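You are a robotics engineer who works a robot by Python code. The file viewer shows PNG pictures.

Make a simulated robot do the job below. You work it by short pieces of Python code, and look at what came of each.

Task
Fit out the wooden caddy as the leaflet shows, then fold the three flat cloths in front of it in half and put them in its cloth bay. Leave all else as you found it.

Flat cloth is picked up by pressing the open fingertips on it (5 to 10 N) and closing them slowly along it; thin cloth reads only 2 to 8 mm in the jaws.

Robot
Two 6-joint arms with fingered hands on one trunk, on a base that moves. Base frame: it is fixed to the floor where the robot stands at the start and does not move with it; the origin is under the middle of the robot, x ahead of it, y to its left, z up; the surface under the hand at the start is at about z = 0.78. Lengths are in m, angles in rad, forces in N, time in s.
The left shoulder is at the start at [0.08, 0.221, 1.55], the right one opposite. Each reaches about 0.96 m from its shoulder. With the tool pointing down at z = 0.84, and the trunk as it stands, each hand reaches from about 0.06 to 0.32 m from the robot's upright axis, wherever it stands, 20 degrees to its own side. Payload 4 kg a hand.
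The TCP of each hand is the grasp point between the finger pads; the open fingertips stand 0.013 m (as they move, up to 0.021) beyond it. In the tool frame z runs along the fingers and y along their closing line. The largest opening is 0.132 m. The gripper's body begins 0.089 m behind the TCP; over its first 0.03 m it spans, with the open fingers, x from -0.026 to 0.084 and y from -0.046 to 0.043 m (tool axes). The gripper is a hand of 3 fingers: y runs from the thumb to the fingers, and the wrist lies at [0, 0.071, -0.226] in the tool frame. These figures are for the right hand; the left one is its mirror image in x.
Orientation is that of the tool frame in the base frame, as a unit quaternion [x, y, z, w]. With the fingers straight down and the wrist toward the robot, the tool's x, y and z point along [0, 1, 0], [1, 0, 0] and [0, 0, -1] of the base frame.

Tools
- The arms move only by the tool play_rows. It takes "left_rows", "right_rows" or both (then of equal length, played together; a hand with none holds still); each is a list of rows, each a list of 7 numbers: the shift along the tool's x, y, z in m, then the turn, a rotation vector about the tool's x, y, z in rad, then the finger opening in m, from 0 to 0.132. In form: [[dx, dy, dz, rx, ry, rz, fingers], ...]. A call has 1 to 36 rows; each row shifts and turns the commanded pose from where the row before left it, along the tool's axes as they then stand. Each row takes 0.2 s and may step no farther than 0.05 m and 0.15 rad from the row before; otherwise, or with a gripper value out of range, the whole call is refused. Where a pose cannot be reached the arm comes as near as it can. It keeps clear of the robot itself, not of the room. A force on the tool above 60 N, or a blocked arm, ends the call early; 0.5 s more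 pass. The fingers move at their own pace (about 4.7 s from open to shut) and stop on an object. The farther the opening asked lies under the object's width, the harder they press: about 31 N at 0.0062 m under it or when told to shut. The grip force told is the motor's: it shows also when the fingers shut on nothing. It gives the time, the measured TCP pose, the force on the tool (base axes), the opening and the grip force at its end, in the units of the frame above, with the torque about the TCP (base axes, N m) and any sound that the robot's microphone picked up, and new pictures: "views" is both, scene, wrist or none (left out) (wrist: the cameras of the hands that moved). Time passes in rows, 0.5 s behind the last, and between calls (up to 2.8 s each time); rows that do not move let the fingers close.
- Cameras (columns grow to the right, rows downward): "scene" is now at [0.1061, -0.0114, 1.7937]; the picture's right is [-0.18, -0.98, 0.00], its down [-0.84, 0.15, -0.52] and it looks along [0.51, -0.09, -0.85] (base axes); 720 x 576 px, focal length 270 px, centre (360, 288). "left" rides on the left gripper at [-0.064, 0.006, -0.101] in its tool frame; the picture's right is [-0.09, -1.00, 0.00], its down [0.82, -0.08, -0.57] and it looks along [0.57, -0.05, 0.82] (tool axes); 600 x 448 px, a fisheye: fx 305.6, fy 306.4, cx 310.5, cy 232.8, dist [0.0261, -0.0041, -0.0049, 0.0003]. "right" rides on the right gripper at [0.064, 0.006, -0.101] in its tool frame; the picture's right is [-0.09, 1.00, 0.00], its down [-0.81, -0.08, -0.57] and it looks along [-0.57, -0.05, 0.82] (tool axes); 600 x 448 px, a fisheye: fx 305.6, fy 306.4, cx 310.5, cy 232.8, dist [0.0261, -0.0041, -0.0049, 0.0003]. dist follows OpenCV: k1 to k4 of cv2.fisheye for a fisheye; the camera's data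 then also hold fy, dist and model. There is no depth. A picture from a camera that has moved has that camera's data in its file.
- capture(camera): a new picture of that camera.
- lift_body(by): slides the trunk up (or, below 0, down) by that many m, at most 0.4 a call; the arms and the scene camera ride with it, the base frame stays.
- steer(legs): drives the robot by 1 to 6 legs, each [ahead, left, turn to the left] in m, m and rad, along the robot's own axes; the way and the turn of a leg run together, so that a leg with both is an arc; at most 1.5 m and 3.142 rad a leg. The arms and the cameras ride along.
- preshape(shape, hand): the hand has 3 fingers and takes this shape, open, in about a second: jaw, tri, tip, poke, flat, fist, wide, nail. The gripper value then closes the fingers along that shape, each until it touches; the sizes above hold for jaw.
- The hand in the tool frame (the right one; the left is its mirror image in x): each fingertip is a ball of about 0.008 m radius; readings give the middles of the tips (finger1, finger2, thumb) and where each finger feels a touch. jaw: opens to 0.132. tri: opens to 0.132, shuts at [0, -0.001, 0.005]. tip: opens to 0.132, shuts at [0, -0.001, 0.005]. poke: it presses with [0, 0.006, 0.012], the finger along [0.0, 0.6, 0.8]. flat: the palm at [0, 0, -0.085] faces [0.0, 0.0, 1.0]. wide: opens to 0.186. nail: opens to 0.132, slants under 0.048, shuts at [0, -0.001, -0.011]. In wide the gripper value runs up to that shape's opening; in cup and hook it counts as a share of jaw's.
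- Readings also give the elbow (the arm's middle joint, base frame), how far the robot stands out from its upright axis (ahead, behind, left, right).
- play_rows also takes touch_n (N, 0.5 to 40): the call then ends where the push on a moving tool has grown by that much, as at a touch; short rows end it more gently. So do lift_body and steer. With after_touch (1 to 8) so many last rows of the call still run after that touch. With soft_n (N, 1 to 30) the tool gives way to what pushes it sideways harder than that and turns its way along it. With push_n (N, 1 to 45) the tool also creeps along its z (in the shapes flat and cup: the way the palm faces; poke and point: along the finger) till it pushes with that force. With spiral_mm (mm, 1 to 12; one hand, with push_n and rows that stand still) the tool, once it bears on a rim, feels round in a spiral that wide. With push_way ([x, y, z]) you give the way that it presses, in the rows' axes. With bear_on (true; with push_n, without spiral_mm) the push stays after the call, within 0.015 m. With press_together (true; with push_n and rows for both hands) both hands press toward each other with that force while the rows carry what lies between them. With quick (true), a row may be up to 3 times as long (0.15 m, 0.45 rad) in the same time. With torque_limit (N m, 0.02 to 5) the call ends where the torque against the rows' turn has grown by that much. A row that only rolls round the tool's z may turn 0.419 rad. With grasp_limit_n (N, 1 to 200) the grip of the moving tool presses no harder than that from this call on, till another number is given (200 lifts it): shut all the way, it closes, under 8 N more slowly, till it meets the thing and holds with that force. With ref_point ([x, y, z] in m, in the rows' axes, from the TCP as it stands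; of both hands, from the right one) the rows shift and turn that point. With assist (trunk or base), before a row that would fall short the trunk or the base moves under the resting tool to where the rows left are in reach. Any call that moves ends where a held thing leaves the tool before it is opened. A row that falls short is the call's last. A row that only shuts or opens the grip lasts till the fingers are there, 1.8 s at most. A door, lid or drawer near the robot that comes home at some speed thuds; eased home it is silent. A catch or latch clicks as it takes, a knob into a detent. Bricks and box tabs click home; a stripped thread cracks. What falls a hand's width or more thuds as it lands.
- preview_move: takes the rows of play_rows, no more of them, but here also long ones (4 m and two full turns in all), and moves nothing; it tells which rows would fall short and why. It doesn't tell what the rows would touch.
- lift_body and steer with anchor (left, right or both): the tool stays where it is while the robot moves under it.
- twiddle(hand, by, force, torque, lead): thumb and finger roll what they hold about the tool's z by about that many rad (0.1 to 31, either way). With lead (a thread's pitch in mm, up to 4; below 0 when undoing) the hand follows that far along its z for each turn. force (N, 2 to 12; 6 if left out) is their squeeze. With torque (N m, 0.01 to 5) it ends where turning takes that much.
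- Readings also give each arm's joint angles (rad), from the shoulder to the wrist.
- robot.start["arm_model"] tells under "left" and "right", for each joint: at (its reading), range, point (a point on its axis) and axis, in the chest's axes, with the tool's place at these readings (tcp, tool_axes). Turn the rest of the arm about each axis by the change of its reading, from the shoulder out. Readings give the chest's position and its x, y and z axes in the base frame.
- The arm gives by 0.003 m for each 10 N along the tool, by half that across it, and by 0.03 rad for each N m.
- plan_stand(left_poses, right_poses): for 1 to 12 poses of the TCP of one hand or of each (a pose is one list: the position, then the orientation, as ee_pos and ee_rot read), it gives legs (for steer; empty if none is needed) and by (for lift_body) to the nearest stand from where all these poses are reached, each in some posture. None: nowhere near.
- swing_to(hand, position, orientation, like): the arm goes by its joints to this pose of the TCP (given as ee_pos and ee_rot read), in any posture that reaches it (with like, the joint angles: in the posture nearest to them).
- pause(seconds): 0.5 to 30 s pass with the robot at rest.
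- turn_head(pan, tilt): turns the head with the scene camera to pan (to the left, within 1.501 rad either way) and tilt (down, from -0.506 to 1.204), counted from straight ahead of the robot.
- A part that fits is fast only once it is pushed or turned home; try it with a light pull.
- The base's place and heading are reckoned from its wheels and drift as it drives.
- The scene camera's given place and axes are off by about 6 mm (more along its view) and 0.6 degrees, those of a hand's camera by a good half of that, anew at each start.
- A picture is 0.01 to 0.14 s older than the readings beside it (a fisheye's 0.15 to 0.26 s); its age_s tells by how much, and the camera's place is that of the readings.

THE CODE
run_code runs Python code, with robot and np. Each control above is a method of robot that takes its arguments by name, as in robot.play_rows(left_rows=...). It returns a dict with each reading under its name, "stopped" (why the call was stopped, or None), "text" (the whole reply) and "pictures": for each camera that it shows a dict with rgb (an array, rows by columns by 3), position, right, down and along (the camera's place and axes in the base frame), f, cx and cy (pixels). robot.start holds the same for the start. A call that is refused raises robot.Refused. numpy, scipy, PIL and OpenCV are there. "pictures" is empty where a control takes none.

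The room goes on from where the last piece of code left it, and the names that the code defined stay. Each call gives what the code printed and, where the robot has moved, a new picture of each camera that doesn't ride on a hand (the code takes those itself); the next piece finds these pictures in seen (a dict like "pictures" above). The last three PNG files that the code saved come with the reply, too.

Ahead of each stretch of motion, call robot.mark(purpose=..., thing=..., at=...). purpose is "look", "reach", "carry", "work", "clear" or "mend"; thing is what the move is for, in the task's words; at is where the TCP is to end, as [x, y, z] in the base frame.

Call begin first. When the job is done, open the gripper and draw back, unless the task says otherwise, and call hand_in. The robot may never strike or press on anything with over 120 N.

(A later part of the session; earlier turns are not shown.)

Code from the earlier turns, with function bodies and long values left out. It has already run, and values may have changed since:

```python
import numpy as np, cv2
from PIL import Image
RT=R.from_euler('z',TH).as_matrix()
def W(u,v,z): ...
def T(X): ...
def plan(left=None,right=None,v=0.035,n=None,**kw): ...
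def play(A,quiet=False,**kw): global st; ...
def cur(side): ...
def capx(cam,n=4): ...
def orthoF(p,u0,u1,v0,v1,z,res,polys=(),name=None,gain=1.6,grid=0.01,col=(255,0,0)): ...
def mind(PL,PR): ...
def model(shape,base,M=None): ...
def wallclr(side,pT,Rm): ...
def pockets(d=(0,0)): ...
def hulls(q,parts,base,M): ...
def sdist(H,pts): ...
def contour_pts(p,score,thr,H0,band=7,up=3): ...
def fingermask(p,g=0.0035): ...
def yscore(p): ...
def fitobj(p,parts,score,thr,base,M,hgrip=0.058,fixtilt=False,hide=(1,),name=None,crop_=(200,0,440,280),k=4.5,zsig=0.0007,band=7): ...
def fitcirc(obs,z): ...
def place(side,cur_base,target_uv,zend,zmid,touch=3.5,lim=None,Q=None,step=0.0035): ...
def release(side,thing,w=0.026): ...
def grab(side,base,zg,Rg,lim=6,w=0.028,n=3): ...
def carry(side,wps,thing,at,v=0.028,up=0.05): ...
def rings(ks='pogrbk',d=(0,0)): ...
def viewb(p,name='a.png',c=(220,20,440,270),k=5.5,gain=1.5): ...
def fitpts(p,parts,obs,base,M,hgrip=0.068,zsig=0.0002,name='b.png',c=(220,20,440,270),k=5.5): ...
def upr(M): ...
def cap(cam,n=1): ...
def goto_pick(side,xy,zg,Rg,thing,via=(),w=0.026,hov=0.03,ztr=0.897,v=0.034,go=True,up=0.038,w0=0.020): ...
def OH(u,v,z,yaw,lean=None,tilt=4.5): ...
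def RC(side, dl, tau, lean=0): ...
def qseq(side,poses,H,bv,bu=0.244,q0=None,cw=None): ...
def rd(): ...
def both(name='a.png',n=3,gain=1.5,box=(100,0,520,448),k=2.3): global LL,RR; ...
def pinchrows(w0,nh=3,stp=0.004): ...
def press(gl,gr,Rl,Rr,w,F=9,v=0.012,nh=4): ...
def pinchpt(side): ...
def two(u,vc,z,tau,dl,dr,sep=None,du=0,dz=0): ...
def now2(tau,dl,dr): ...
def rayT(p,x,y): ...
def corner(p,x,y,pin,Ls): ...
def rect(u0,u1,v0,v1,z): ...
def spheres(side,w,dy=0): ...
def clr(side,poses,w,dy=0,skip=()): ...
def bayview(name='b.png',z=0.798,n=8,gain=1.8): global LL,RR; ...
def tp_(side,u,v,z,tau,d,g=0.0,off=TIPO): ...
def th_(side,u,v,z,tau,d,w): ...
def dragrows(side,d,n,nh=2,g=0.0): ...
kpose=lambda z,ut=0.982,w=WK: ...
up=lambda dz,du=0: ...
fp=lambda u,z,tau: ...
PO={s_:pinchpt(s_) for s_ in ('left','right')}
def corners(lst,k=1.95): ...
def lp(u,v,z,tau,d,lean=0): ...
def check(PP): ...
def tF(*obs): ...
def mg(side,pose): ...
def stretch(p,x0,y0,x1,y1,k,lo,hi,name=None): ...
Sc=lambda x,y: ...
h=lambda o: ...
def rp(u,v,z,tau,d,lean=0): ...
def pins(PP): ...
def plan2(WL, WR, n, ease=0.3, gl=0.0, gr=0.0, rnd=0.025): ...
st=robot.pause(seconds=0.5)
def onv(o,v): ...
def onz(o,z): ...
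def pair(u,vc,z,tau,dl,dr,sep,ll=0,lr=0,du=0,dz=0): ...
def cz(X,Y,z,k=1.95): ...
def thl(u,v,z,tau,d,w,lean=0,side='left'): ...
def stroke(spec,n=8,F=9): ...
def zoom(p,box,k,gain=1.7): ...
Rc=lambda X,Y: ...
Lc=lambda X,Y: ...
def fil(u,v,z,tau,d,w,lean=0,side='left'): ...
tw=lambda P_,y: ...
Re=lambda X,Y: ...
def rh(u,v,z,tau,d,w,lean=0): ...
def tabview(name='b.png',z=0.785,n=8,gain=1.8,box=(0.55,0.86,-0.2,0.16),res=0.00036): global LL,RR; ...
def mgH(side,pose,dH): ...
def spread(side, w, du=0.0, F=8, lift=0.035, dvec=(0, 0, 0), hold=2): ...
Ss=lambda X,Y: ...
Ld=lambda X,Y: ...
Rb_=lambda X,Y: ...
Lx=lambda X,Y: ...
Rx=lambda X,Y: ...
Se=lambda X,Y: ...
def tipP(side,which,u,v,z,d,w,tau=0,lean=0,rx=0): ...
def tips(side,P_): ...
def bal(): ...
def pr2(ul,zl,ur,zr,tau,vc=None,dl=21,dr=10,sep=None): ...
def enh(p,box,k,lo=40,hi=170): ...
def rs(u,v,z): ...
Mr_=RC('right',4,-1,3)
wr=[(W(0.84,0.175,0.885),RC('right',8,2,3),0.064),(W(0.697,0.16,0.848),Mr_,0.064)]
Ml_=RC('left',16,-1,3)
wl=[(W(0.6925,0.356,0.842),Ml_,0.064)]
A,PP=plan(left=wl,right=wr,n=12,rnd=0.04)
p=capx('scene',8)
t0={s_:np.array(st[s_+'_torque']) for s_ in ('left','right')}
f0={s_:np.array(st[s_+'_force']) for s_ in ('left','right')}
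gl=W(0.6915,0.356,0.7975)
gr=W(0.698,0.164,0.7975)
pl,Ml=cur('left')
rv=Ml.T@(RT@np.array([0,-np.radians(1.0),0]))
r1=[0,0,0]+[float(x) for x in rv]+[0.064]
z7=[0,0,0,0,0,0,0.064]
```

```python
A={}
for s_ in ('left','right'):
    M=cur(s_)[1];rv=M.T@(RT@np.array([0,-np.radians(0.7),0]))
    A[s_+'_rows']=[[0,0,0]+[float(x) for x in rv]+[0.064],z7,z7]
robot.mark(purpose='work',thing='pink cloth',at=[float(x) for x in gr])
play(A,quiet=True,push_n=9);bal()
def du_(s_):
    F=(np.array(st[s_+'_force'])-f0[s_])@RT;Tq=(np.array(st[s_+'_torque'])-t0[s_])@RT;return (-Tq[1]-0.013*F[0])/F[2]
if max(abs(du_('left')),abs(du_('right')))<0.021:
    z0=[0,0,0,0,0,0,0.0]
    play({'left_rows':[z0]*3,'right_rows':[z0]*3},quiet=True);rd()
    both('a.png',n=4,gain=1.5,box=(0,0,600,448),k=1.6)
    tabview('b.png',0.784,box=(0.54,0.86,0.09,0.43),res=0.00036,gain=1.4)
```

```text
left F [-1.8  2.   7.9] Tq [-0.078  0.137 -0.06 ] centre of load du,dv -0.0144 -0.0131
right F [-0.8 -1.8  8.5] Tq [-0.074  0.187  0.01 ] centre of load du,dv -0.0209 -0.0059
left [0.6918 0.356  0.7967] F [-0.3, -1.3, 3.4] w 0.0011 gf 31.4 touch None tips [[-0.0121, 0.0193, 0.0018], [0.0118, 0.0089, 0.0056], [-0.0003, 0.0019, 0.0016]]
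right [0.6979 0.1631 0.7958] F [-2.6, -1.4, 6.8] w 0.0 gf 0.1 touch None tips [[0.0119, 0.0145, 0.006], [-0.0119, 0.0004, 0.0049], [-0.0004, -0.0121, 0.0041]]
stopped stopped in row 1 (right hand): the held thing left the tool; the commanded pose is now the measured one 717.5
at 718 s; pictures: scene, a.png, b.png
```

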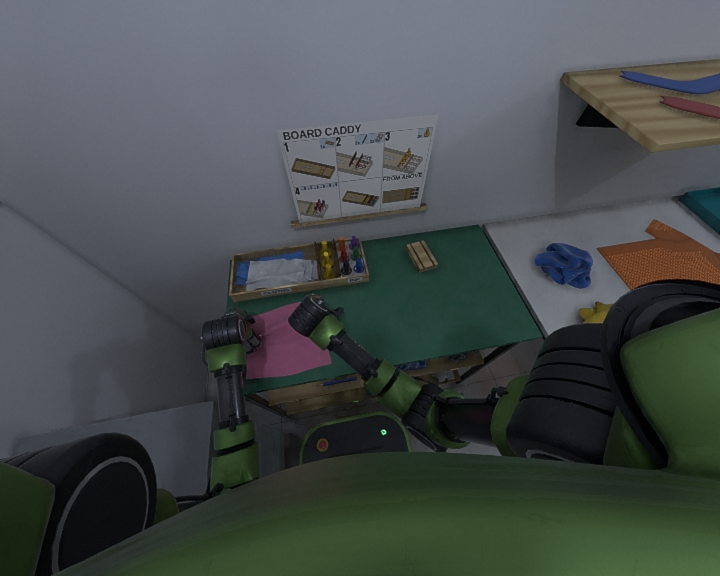

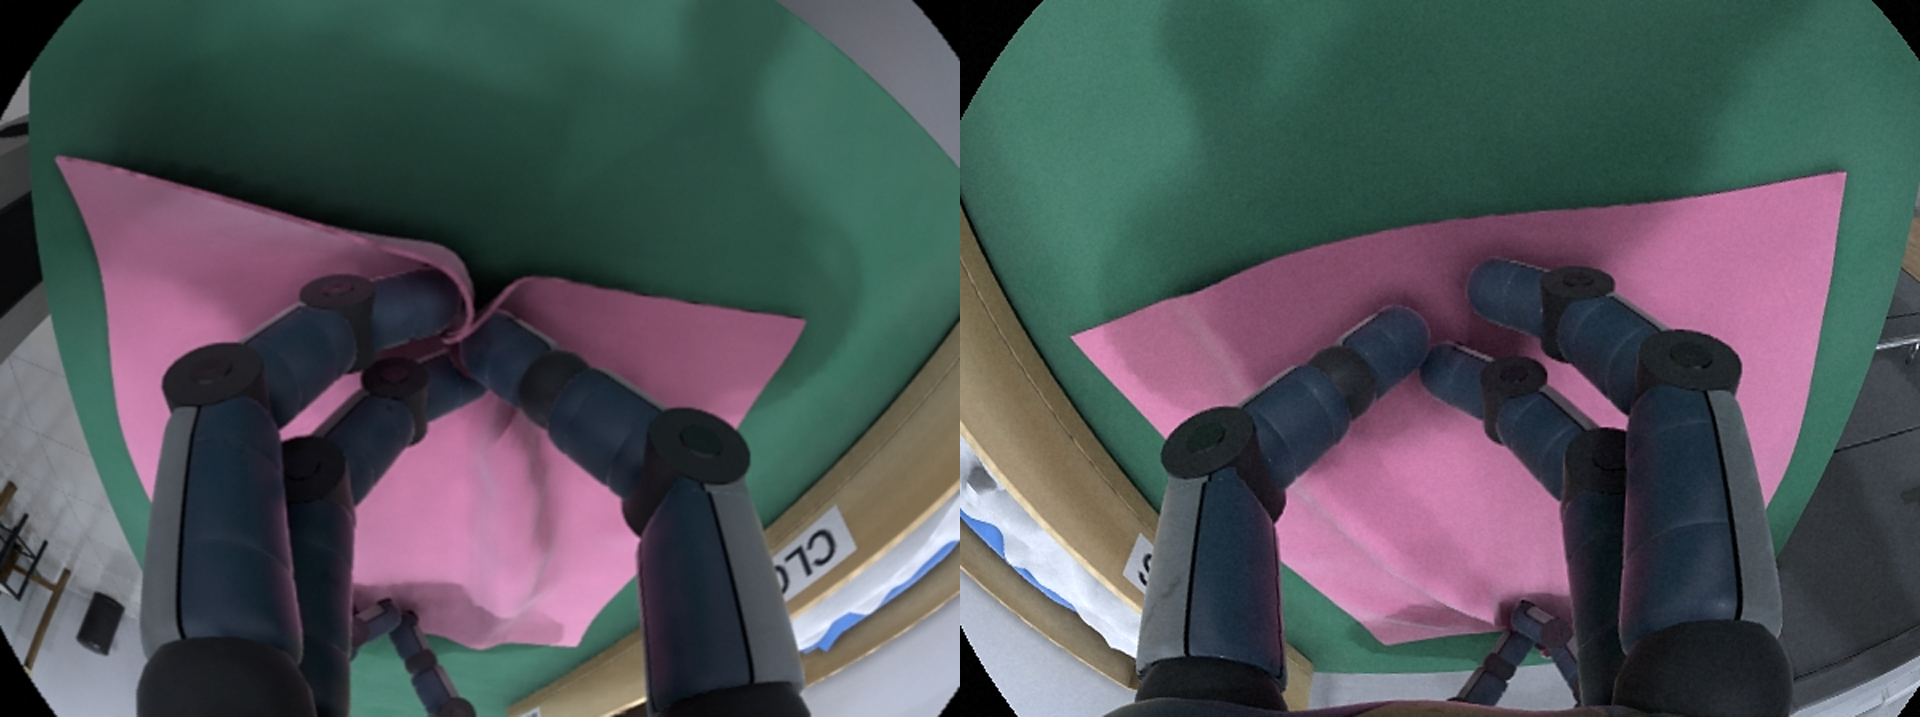

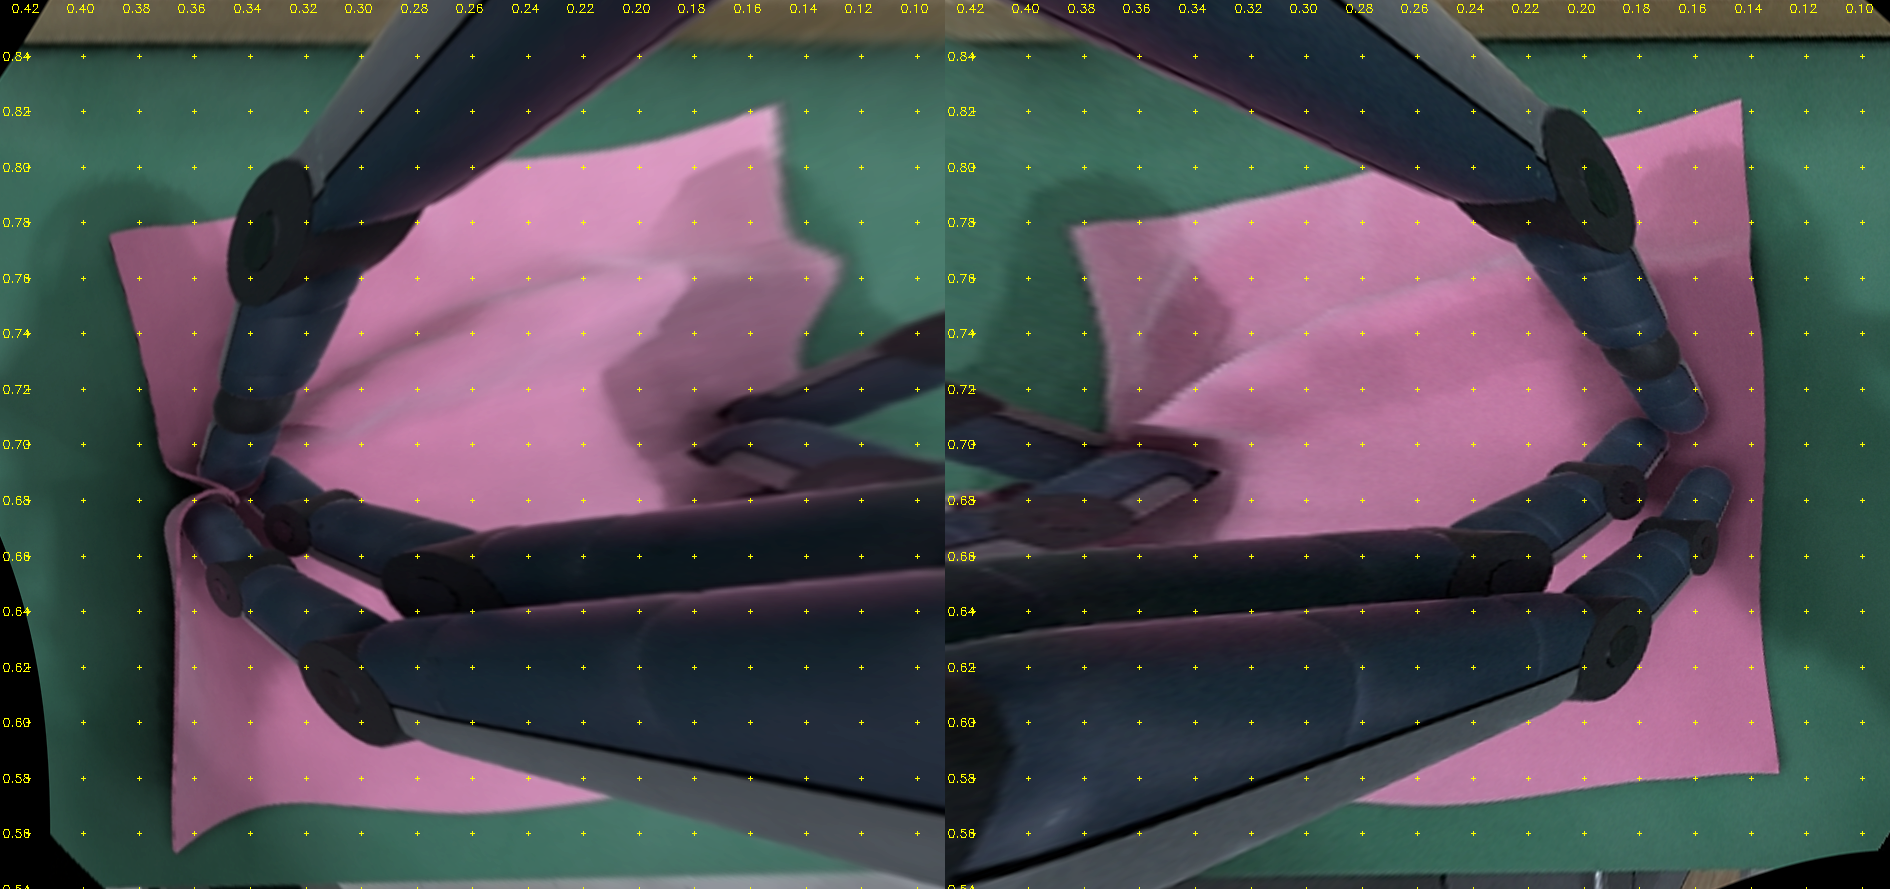

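```python
PO['left']=0.5*(np.array(st['left_fingertips'][0])+np.array(st['left_fingertips'][2]));print(PO['left'])
pl,Ml=cur('left');pr,Mr=cur('right');print(T(pl+Ml@PO['left']).round(4))
wl=[(pl+[0,0,0.004],Ml,0),(pl+RT@np.array([0.012,-0.006,0.034]),Ml,0)]
wr=[(pr+[0,0,0.016],Mr,0),(W(0.703,0.165,0.835),RC('right',6,-1,3),0)]
A,PP=plan2(wl,wr,8,gl=0.0,gr=0.068,rnd=0.005)
for i in range(3): A['right_rows'][i][6]=0.0
check(PP)
robot.mark(purpose='mend',thing='pink cloth',at=[float(x) for x in wr[-1][0]])
play(A,quiet=True);rd()
both('a.png',n=4,gain=1.5,box=(0,0,600,448),k=1.6)
tabview('b.png',0.784,box=(0.54,0.86,0.09,0.43),res=0.00036,gain=1.4)
```

```text
[-0.0062  0.0106  0.0017]
[0.68   0.3589 0.7945]
left [0.09 0.09 0.09 0.09 0.1  0.1  0.1  0.1 ] dq 0.02 [ 0.05 -0.16  0.    2.08 -0.11 -1.21 -2.9 ]
right [0.69 0.68 0.67 0.66 0.65 0.63 0.61 0.61] dq 0.02 [-0.72  0.12  0.    1.79 -0.46 -1.4  -2.33]
arms [0.19 0.19 0.19 0.19 0.19 0.19 0.18 0.18]
left [0.7041 0.3501 0.83  ] F [-0.6, -0.6, 0.4] w 0.0011 gf 31.4 touch None tips [[-0.0123, 0.0182, 0.0021], [0.0131, 0.0083, 0.0063], [-0.0003, 0.0019, 0.0016]]
right [0.7036 0.165  0.8334] F [0.5, -0.4, 0.7] w 0.0673 gf 0.0 touch None tips [[0.0118, 0.0408, 0.0058], [-0.0115, 0.0412, 0.0053], [-0.0006, -0.0426, 0.0043]]
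stopped None 719.8
at 720 s; pictures: scene, a.png, b.png
```

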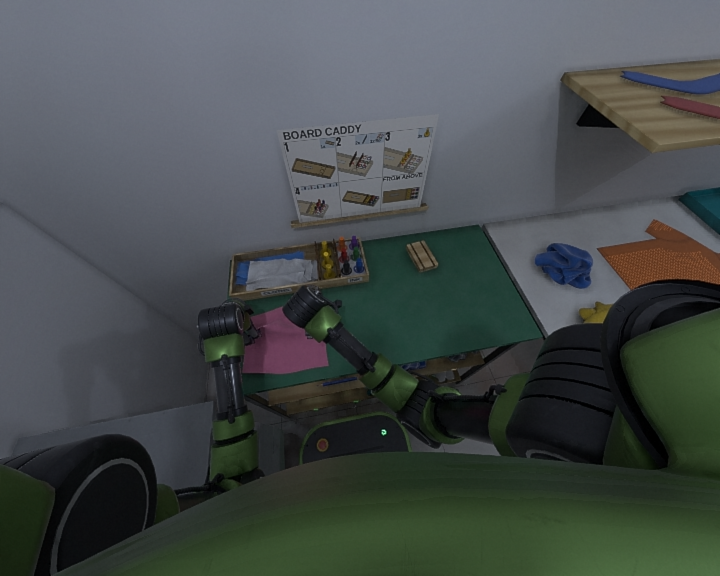

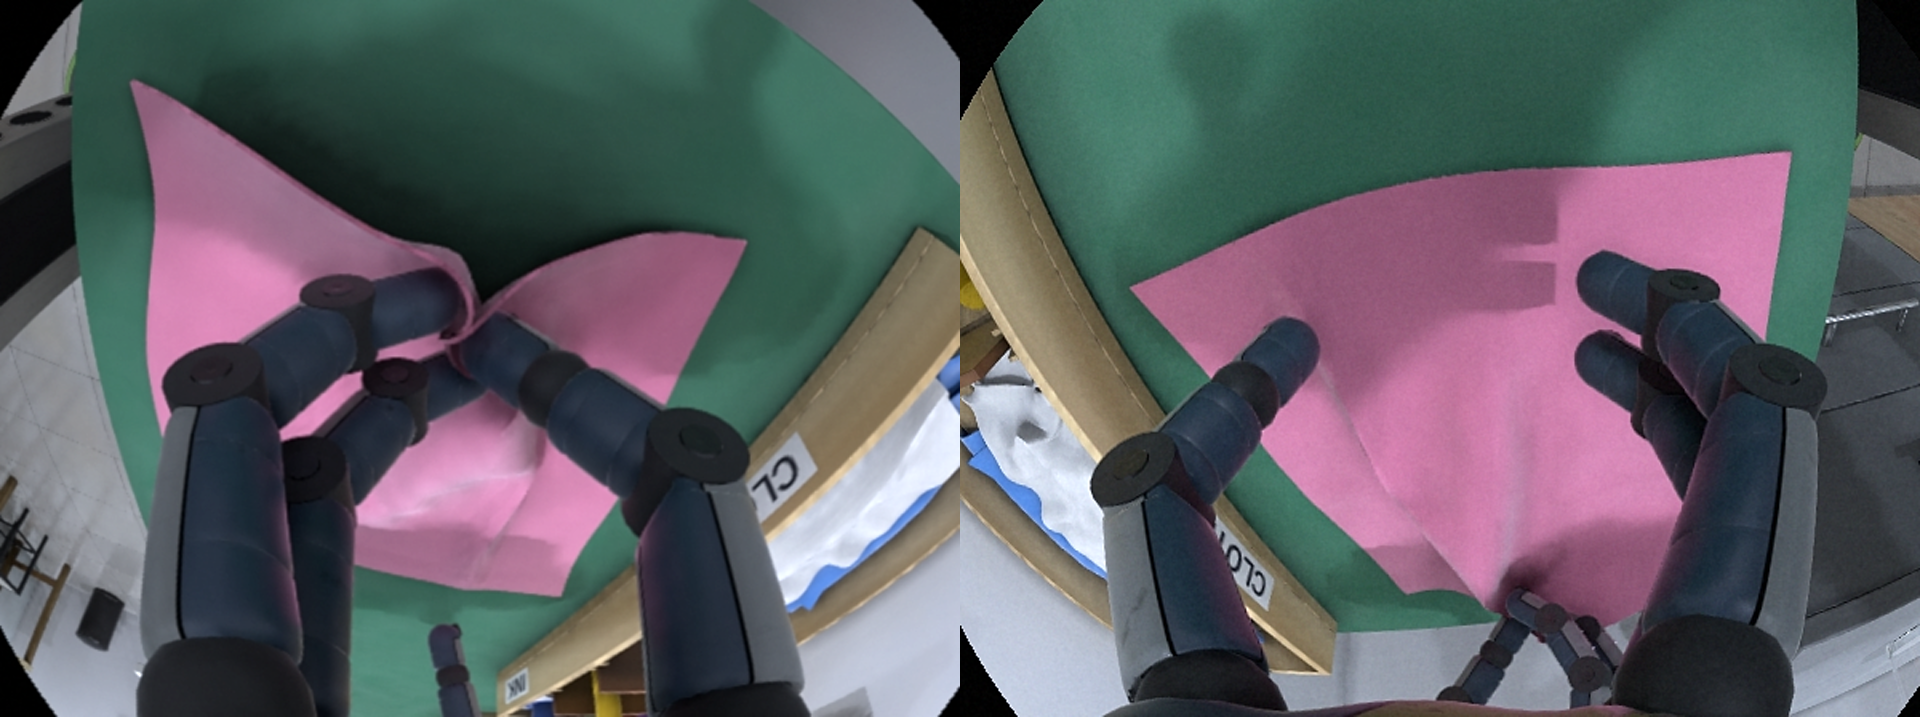

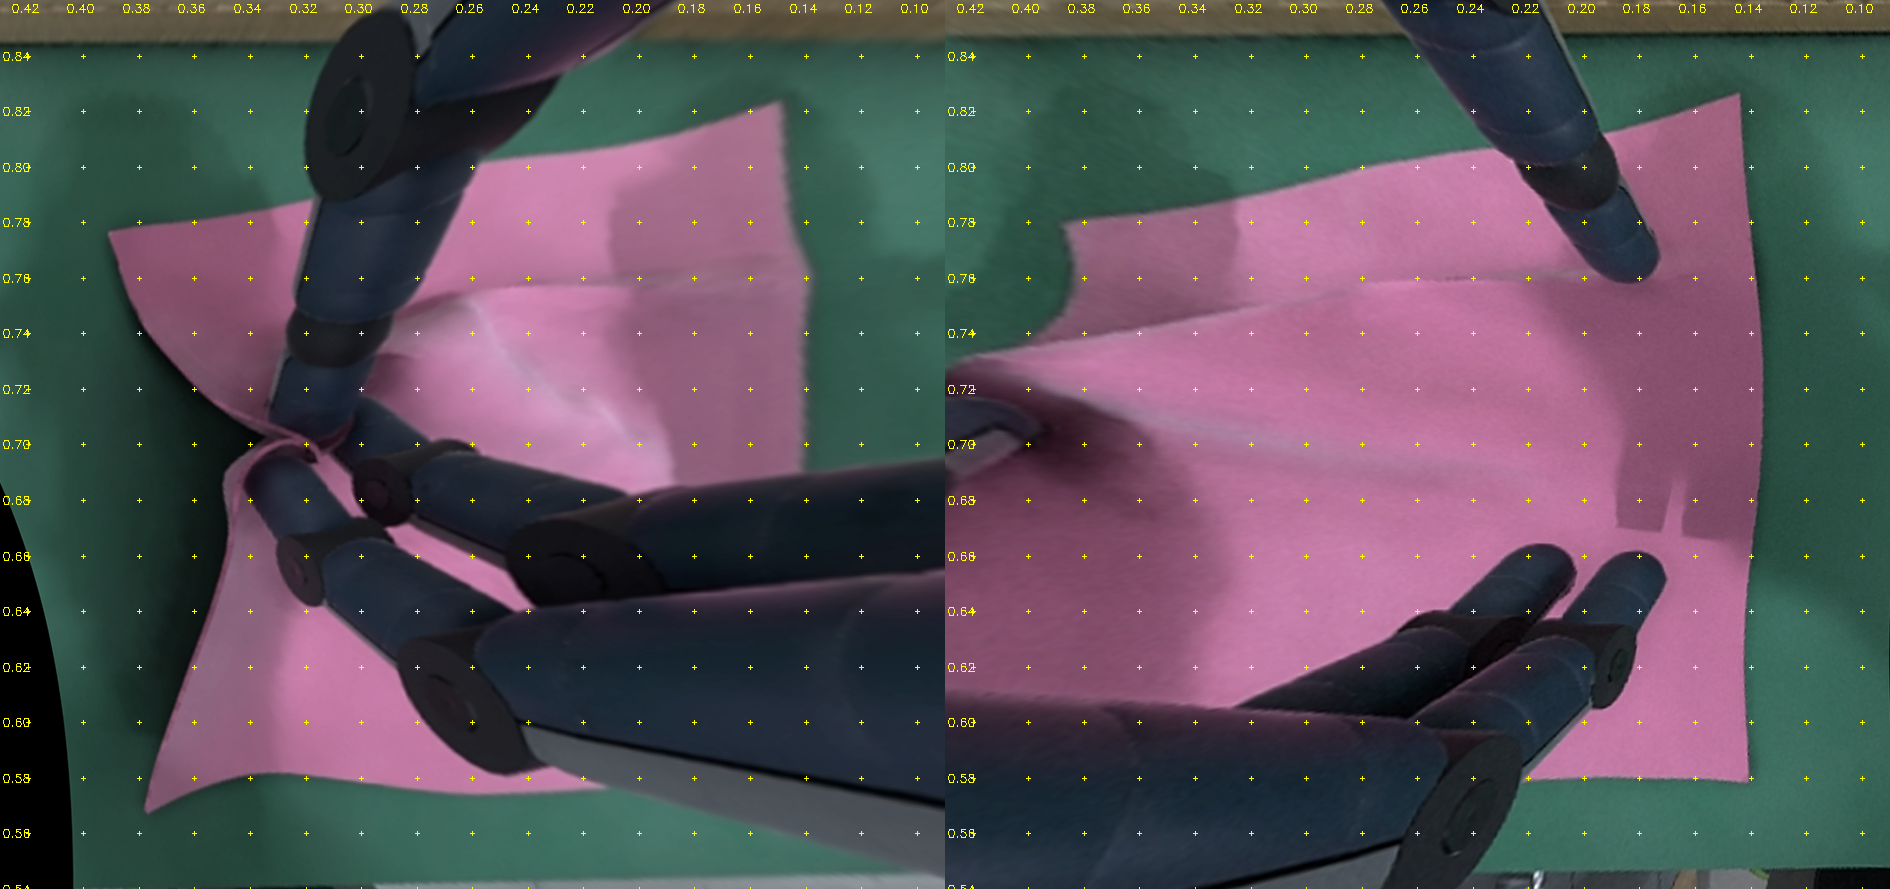

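```python
pl,Ml=cur('left')
wl=[(pl+RT@np.array([0.004,0.002,0.055]),RC('left',17,2,3),0)]
A,PP=plan(left=wl,n=7)
for r_ in A['left_rows']: r_[6]=0.0
robot.mark(purpose='mend',thing='pink cloth',at=[float(x) for x in wl[-1][0]])
play(A,quiet=True);rd()
both('a.png',n=4,gain=1.5,box=(0,0,600,448),k=1.6)
tabview('b.png',0.784,box=(0.54,0.86,0.09,0.43),res=0.00036,gain=1.4)
```

```text
left rows 7 min margin 0.1 at 0 end 0.1 [ 0.05 -0.12  0.    2.2  -0.12 -1.35 -2.9 ]
left [0.708  0.3521 0.8849] F [0.8, -1.6, -0.5] w 0.0011 gf 31.3 touch None tips [[-0.0123, 0.0182, 0.0021], [0.0131, 0.0083, 0.0063], [-0.0003, 0.0019, 0.0016]]
right [0.7036 0.1651 0.8333] F [0.4, -0.7, 0.7] w 0.0673 gf 0.1 touch None tips [[0.0118, 0.0408, 0.0058], [-0.0115, 0.0412, 0.0053], [-0.0006, -0.0426, 0.0043]]
stopped None 721.6
at 722 s; pictures: scene, a.png, b.png
```

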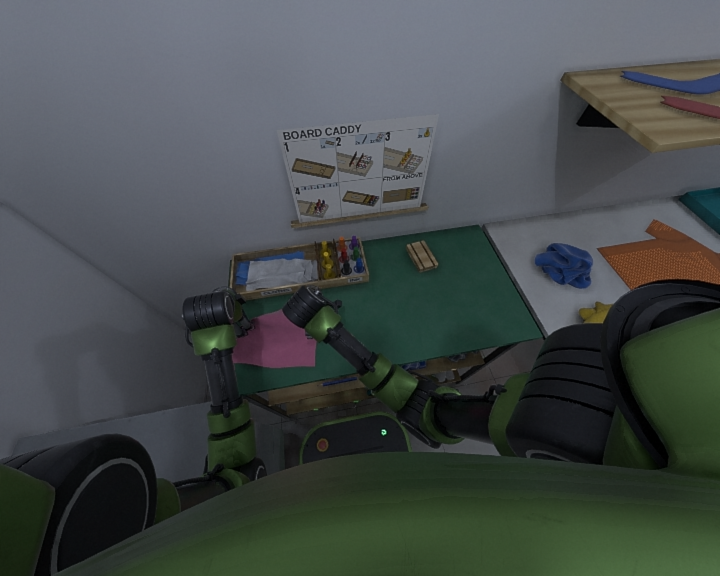

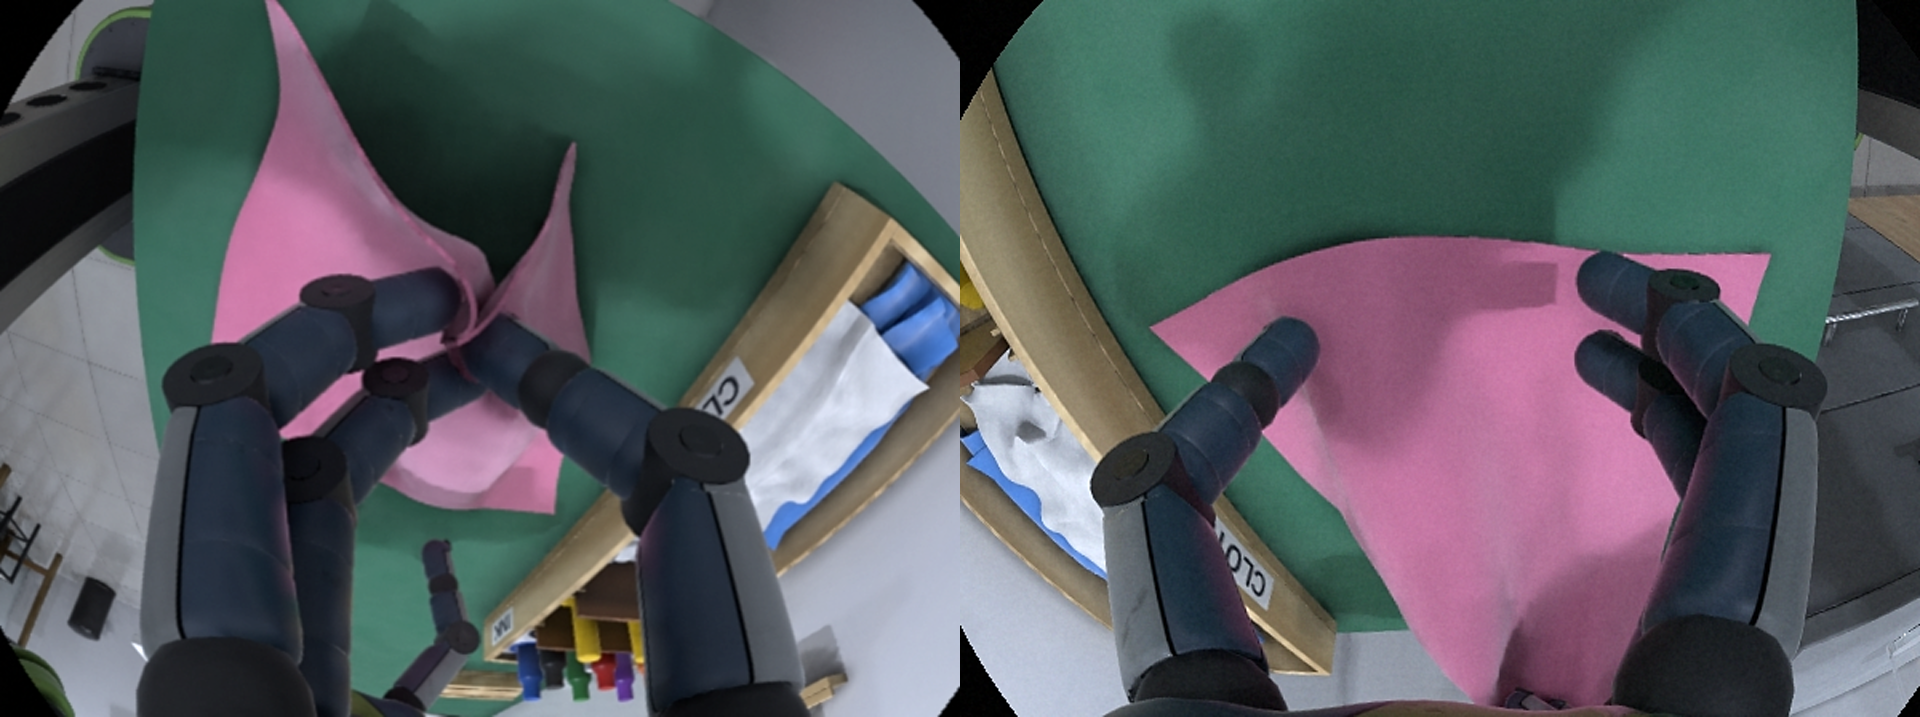

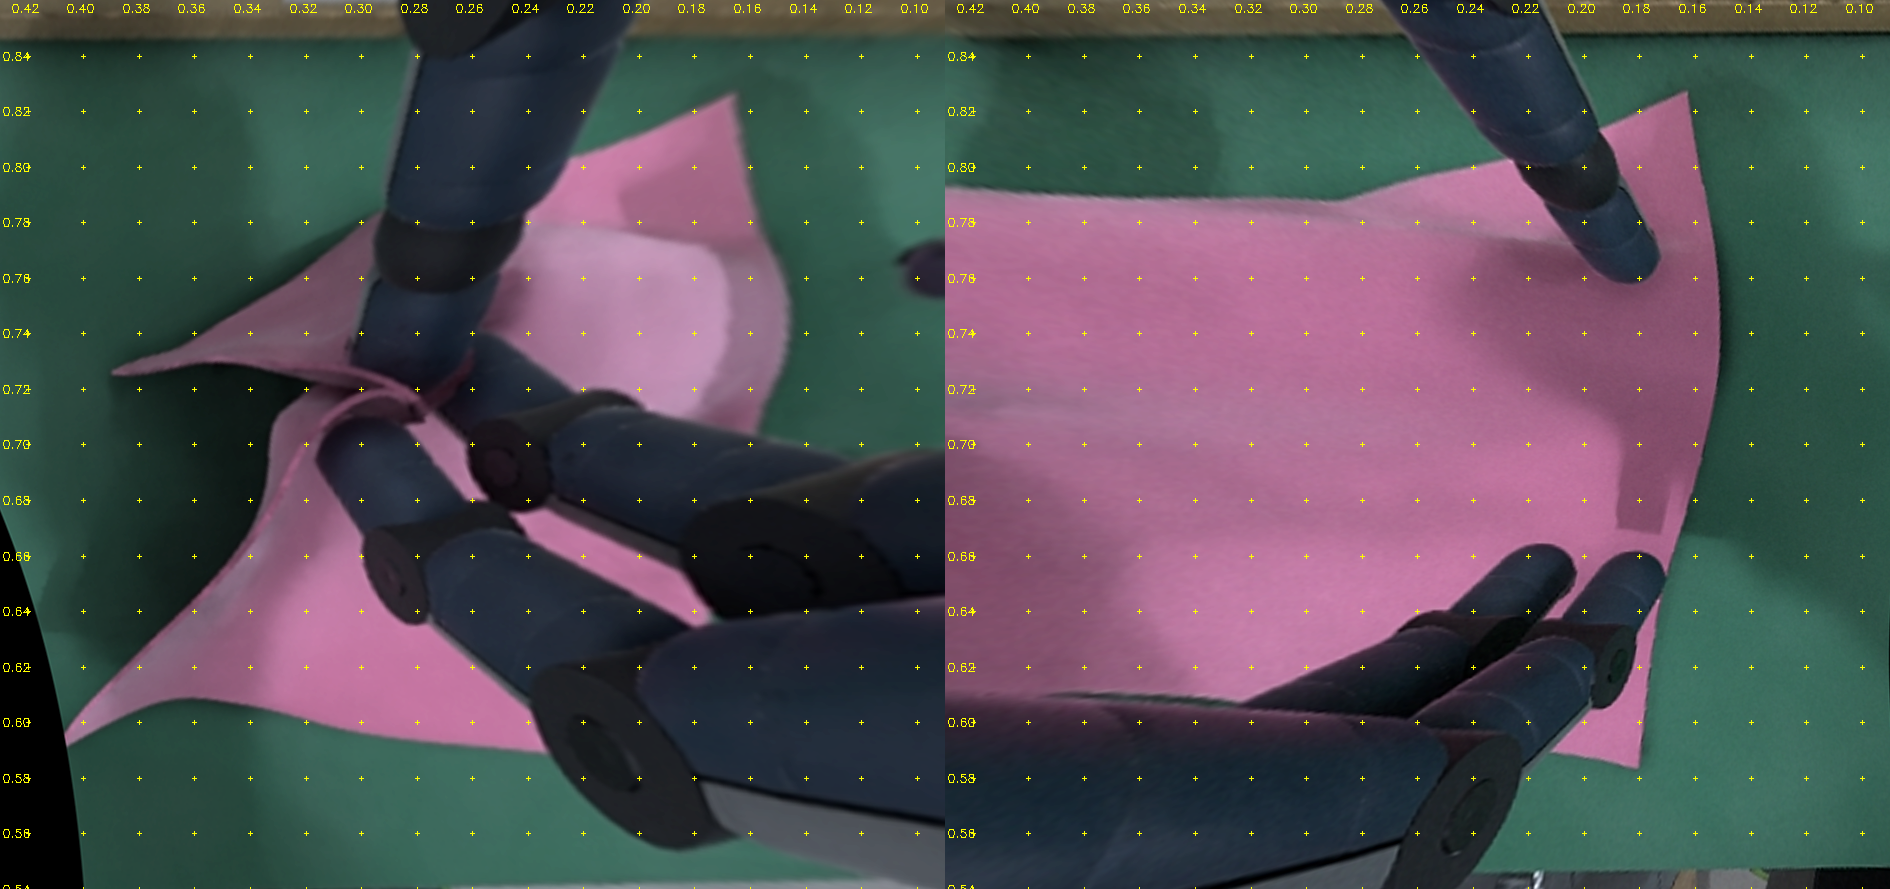

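```python
pl,Ml=cur('left')
Mr_=RC('right',11,-1,3);gr=W(0.7065,0.187,0.7975);print(tips('right',(gr,Mr_,0.068)))
wl=[(pl+RT@np.array([0,0.0,-0.006]),Ml,0),(pl+RT@np.array([0,0.0,-0.024]),Ml,0)]
wr=[(gr+[0,0,0.022],Mr_,0),(gr,Mr_,0)]
A,PP=plan2(wl,wr,8,gl=0.0,gr=0.068,rnd=0.008);check(PP)
t0={s_:np.array(st[s_+'_torque']) for s_ in ('left','right')};f0={s_:np.array(st[s_+'_force']) for s_ in ('left','right')}
if mind(PP['left'],PP['right']).min()>=0.14:
    robot.mark(purpose='mend',thing='pink cloth',at=[float(x) for x in gr])
    play(A,quiet=True)
    play({'right_rows':[[0,0,0,0,0,0,0.068]]*4},quiet=True,push_n=10);rd();print(du_('right'))
    both('a.png',n=4,gain=1.5,box=(0,0,600,448),k=1.6)
    tabview('b.png',0.784,box=(0.54,0.86,0.09,0.43),res=0.00036,gain=1.4)
```

```text
[[0.6625, 0.1836, 0.7926], [0.667, 0.2071, 0.7938], [0.7487, 0.179, 0.7928]]
left [0.1  0.1  0.1  0.1  0.1  0.11 0.11 0.11] dq 0.02 [ 0.05 -0.14  0.    2.15 -0.11 -1.28 -2.89]
right [0.61 0.61 0.61 0.6  0.61 0.63 0.65 0.65] dq 0.04 [-0.76  0.16  0.    1.63 -0.53 -1.35 -2.16]
arms [0.19 0.18 0.17 0.16 0.16 0.16 0.16 0.16]
left [0.7075 0.3513 0.8607] F [0.3, -0.8, 0.3] w 0.0011 gf 31.0 touch None tips [[-0.0123, 0.0182, 0.0021], [0.0131, 0.0083, 0.0063], [-0.0003, 0.0019, 0.0016]]
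right [0.7061 0.1873 0.7949] F [-0.9, -3.1, 10.4] w 0.0671 gf 0.0 touch None tips [[0.0118, 0.0413, 0.0052], [-0.0115, 0.0412, 0.0053], [0.0003, -0.0419, 0.0041]]
stopped None 724.7
0.014281160005144379
at 725 s; pictures: scene, a.png, b.png
```

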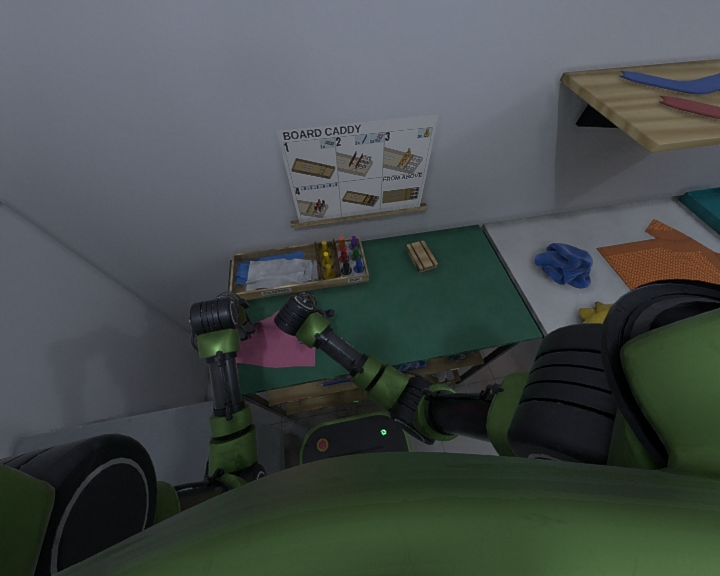

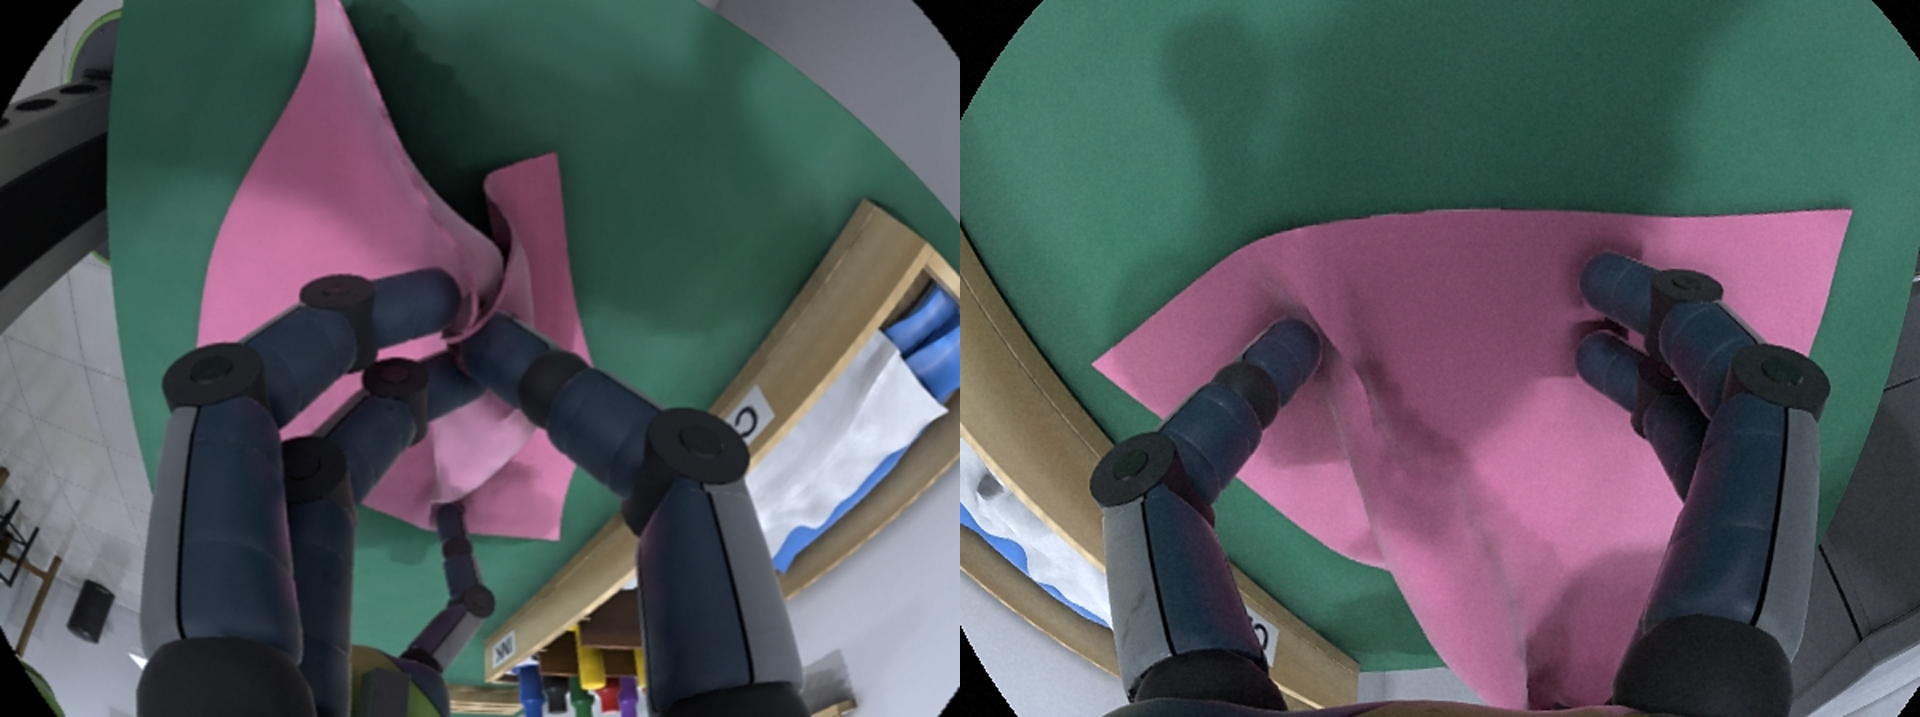

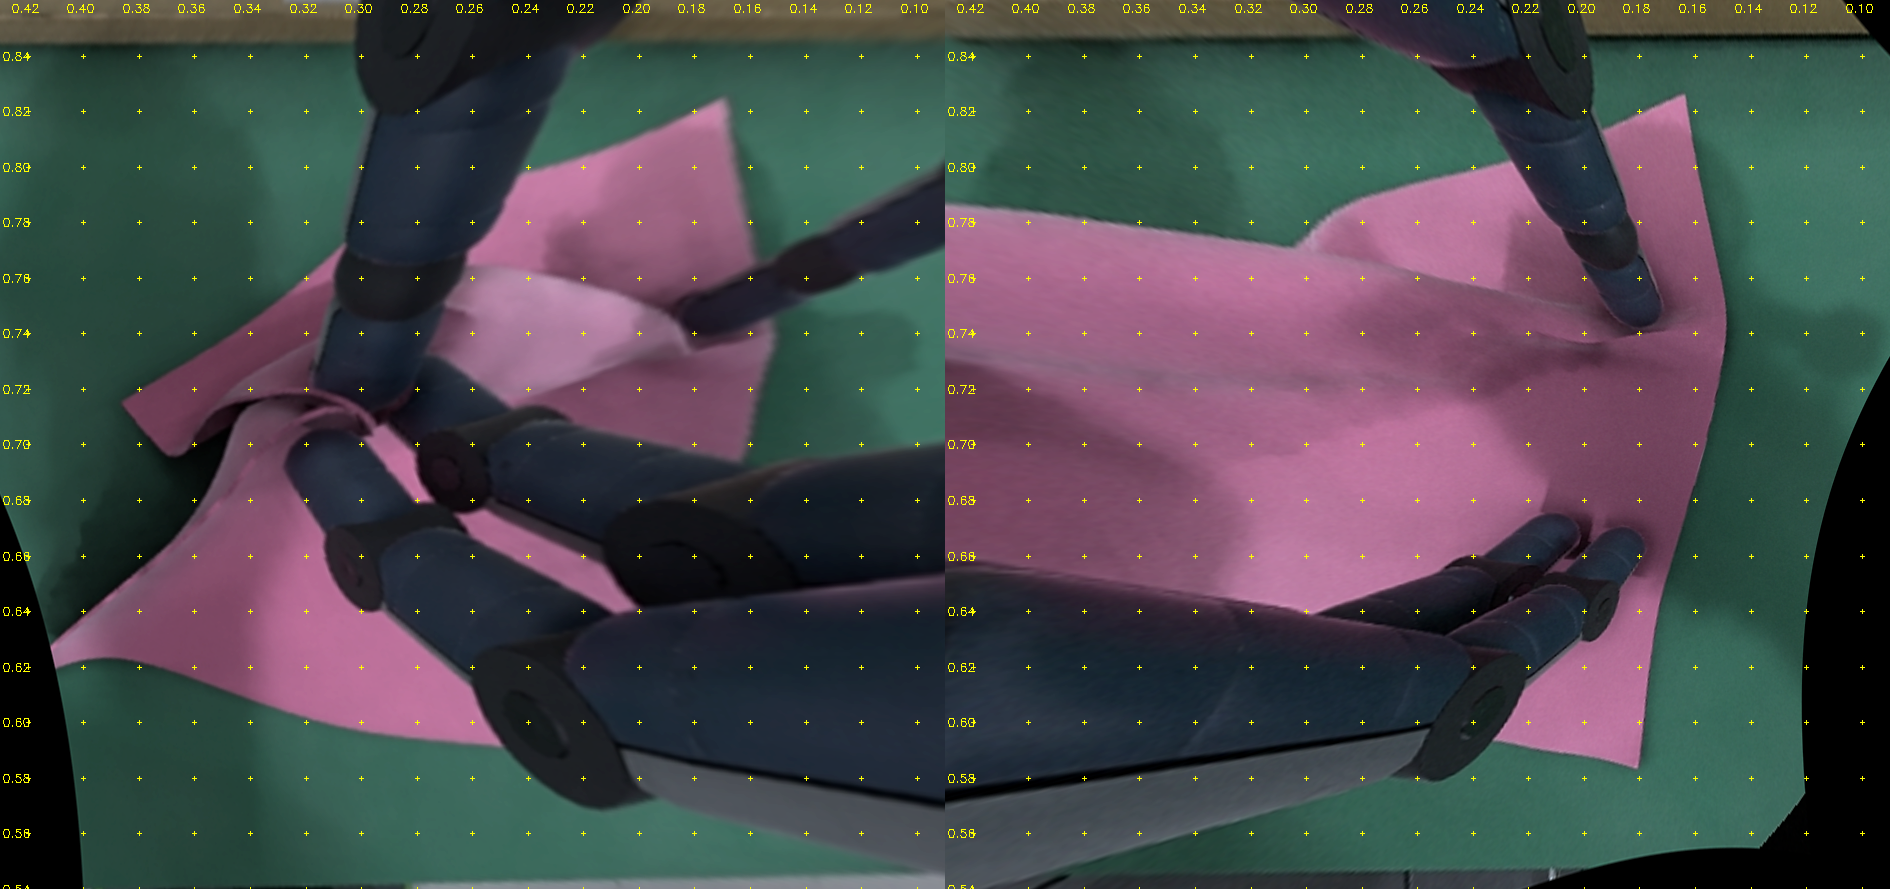

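```python
robot.mark(purpose='work',thing='pink cloth',at=[float(x) for x in gr])
z0=[0,0,0,0,0,0,0.0]
play({'right_rows':[z0]*3},quiet=True);rd()
both('a.png',n=4,gain=1.5,box=(0,0,600,448),k=1.6)
tabview('b.png',0.784,box=(0.54,0.86,0.09,0.43),res=0.00036,gain=1.4)
```

```text
left [0.7076 0.3518 0.8608] F [0.2, -1.3, 0.3] w 0.0011 gf 31.1 touch None tips [[-0.0123, 0.0182, 0.0021], [0.0131, 0.0083, 0.0063], [-0.0003, 0.0019, 0.0016]]
right [0.7059 0.1882 0.7924] F [-0.5, 0.0, 4.0] w 0.0106 gf 30.9 touch None tips [[0.0113, 0.0051, -0.0008], [-0.0122, -0.0083, 0.0015], [-0.0007, -0.0075, -0.002]]
stopped None 728.4
at 728 s; pictures: scene, a.png, b.png
```

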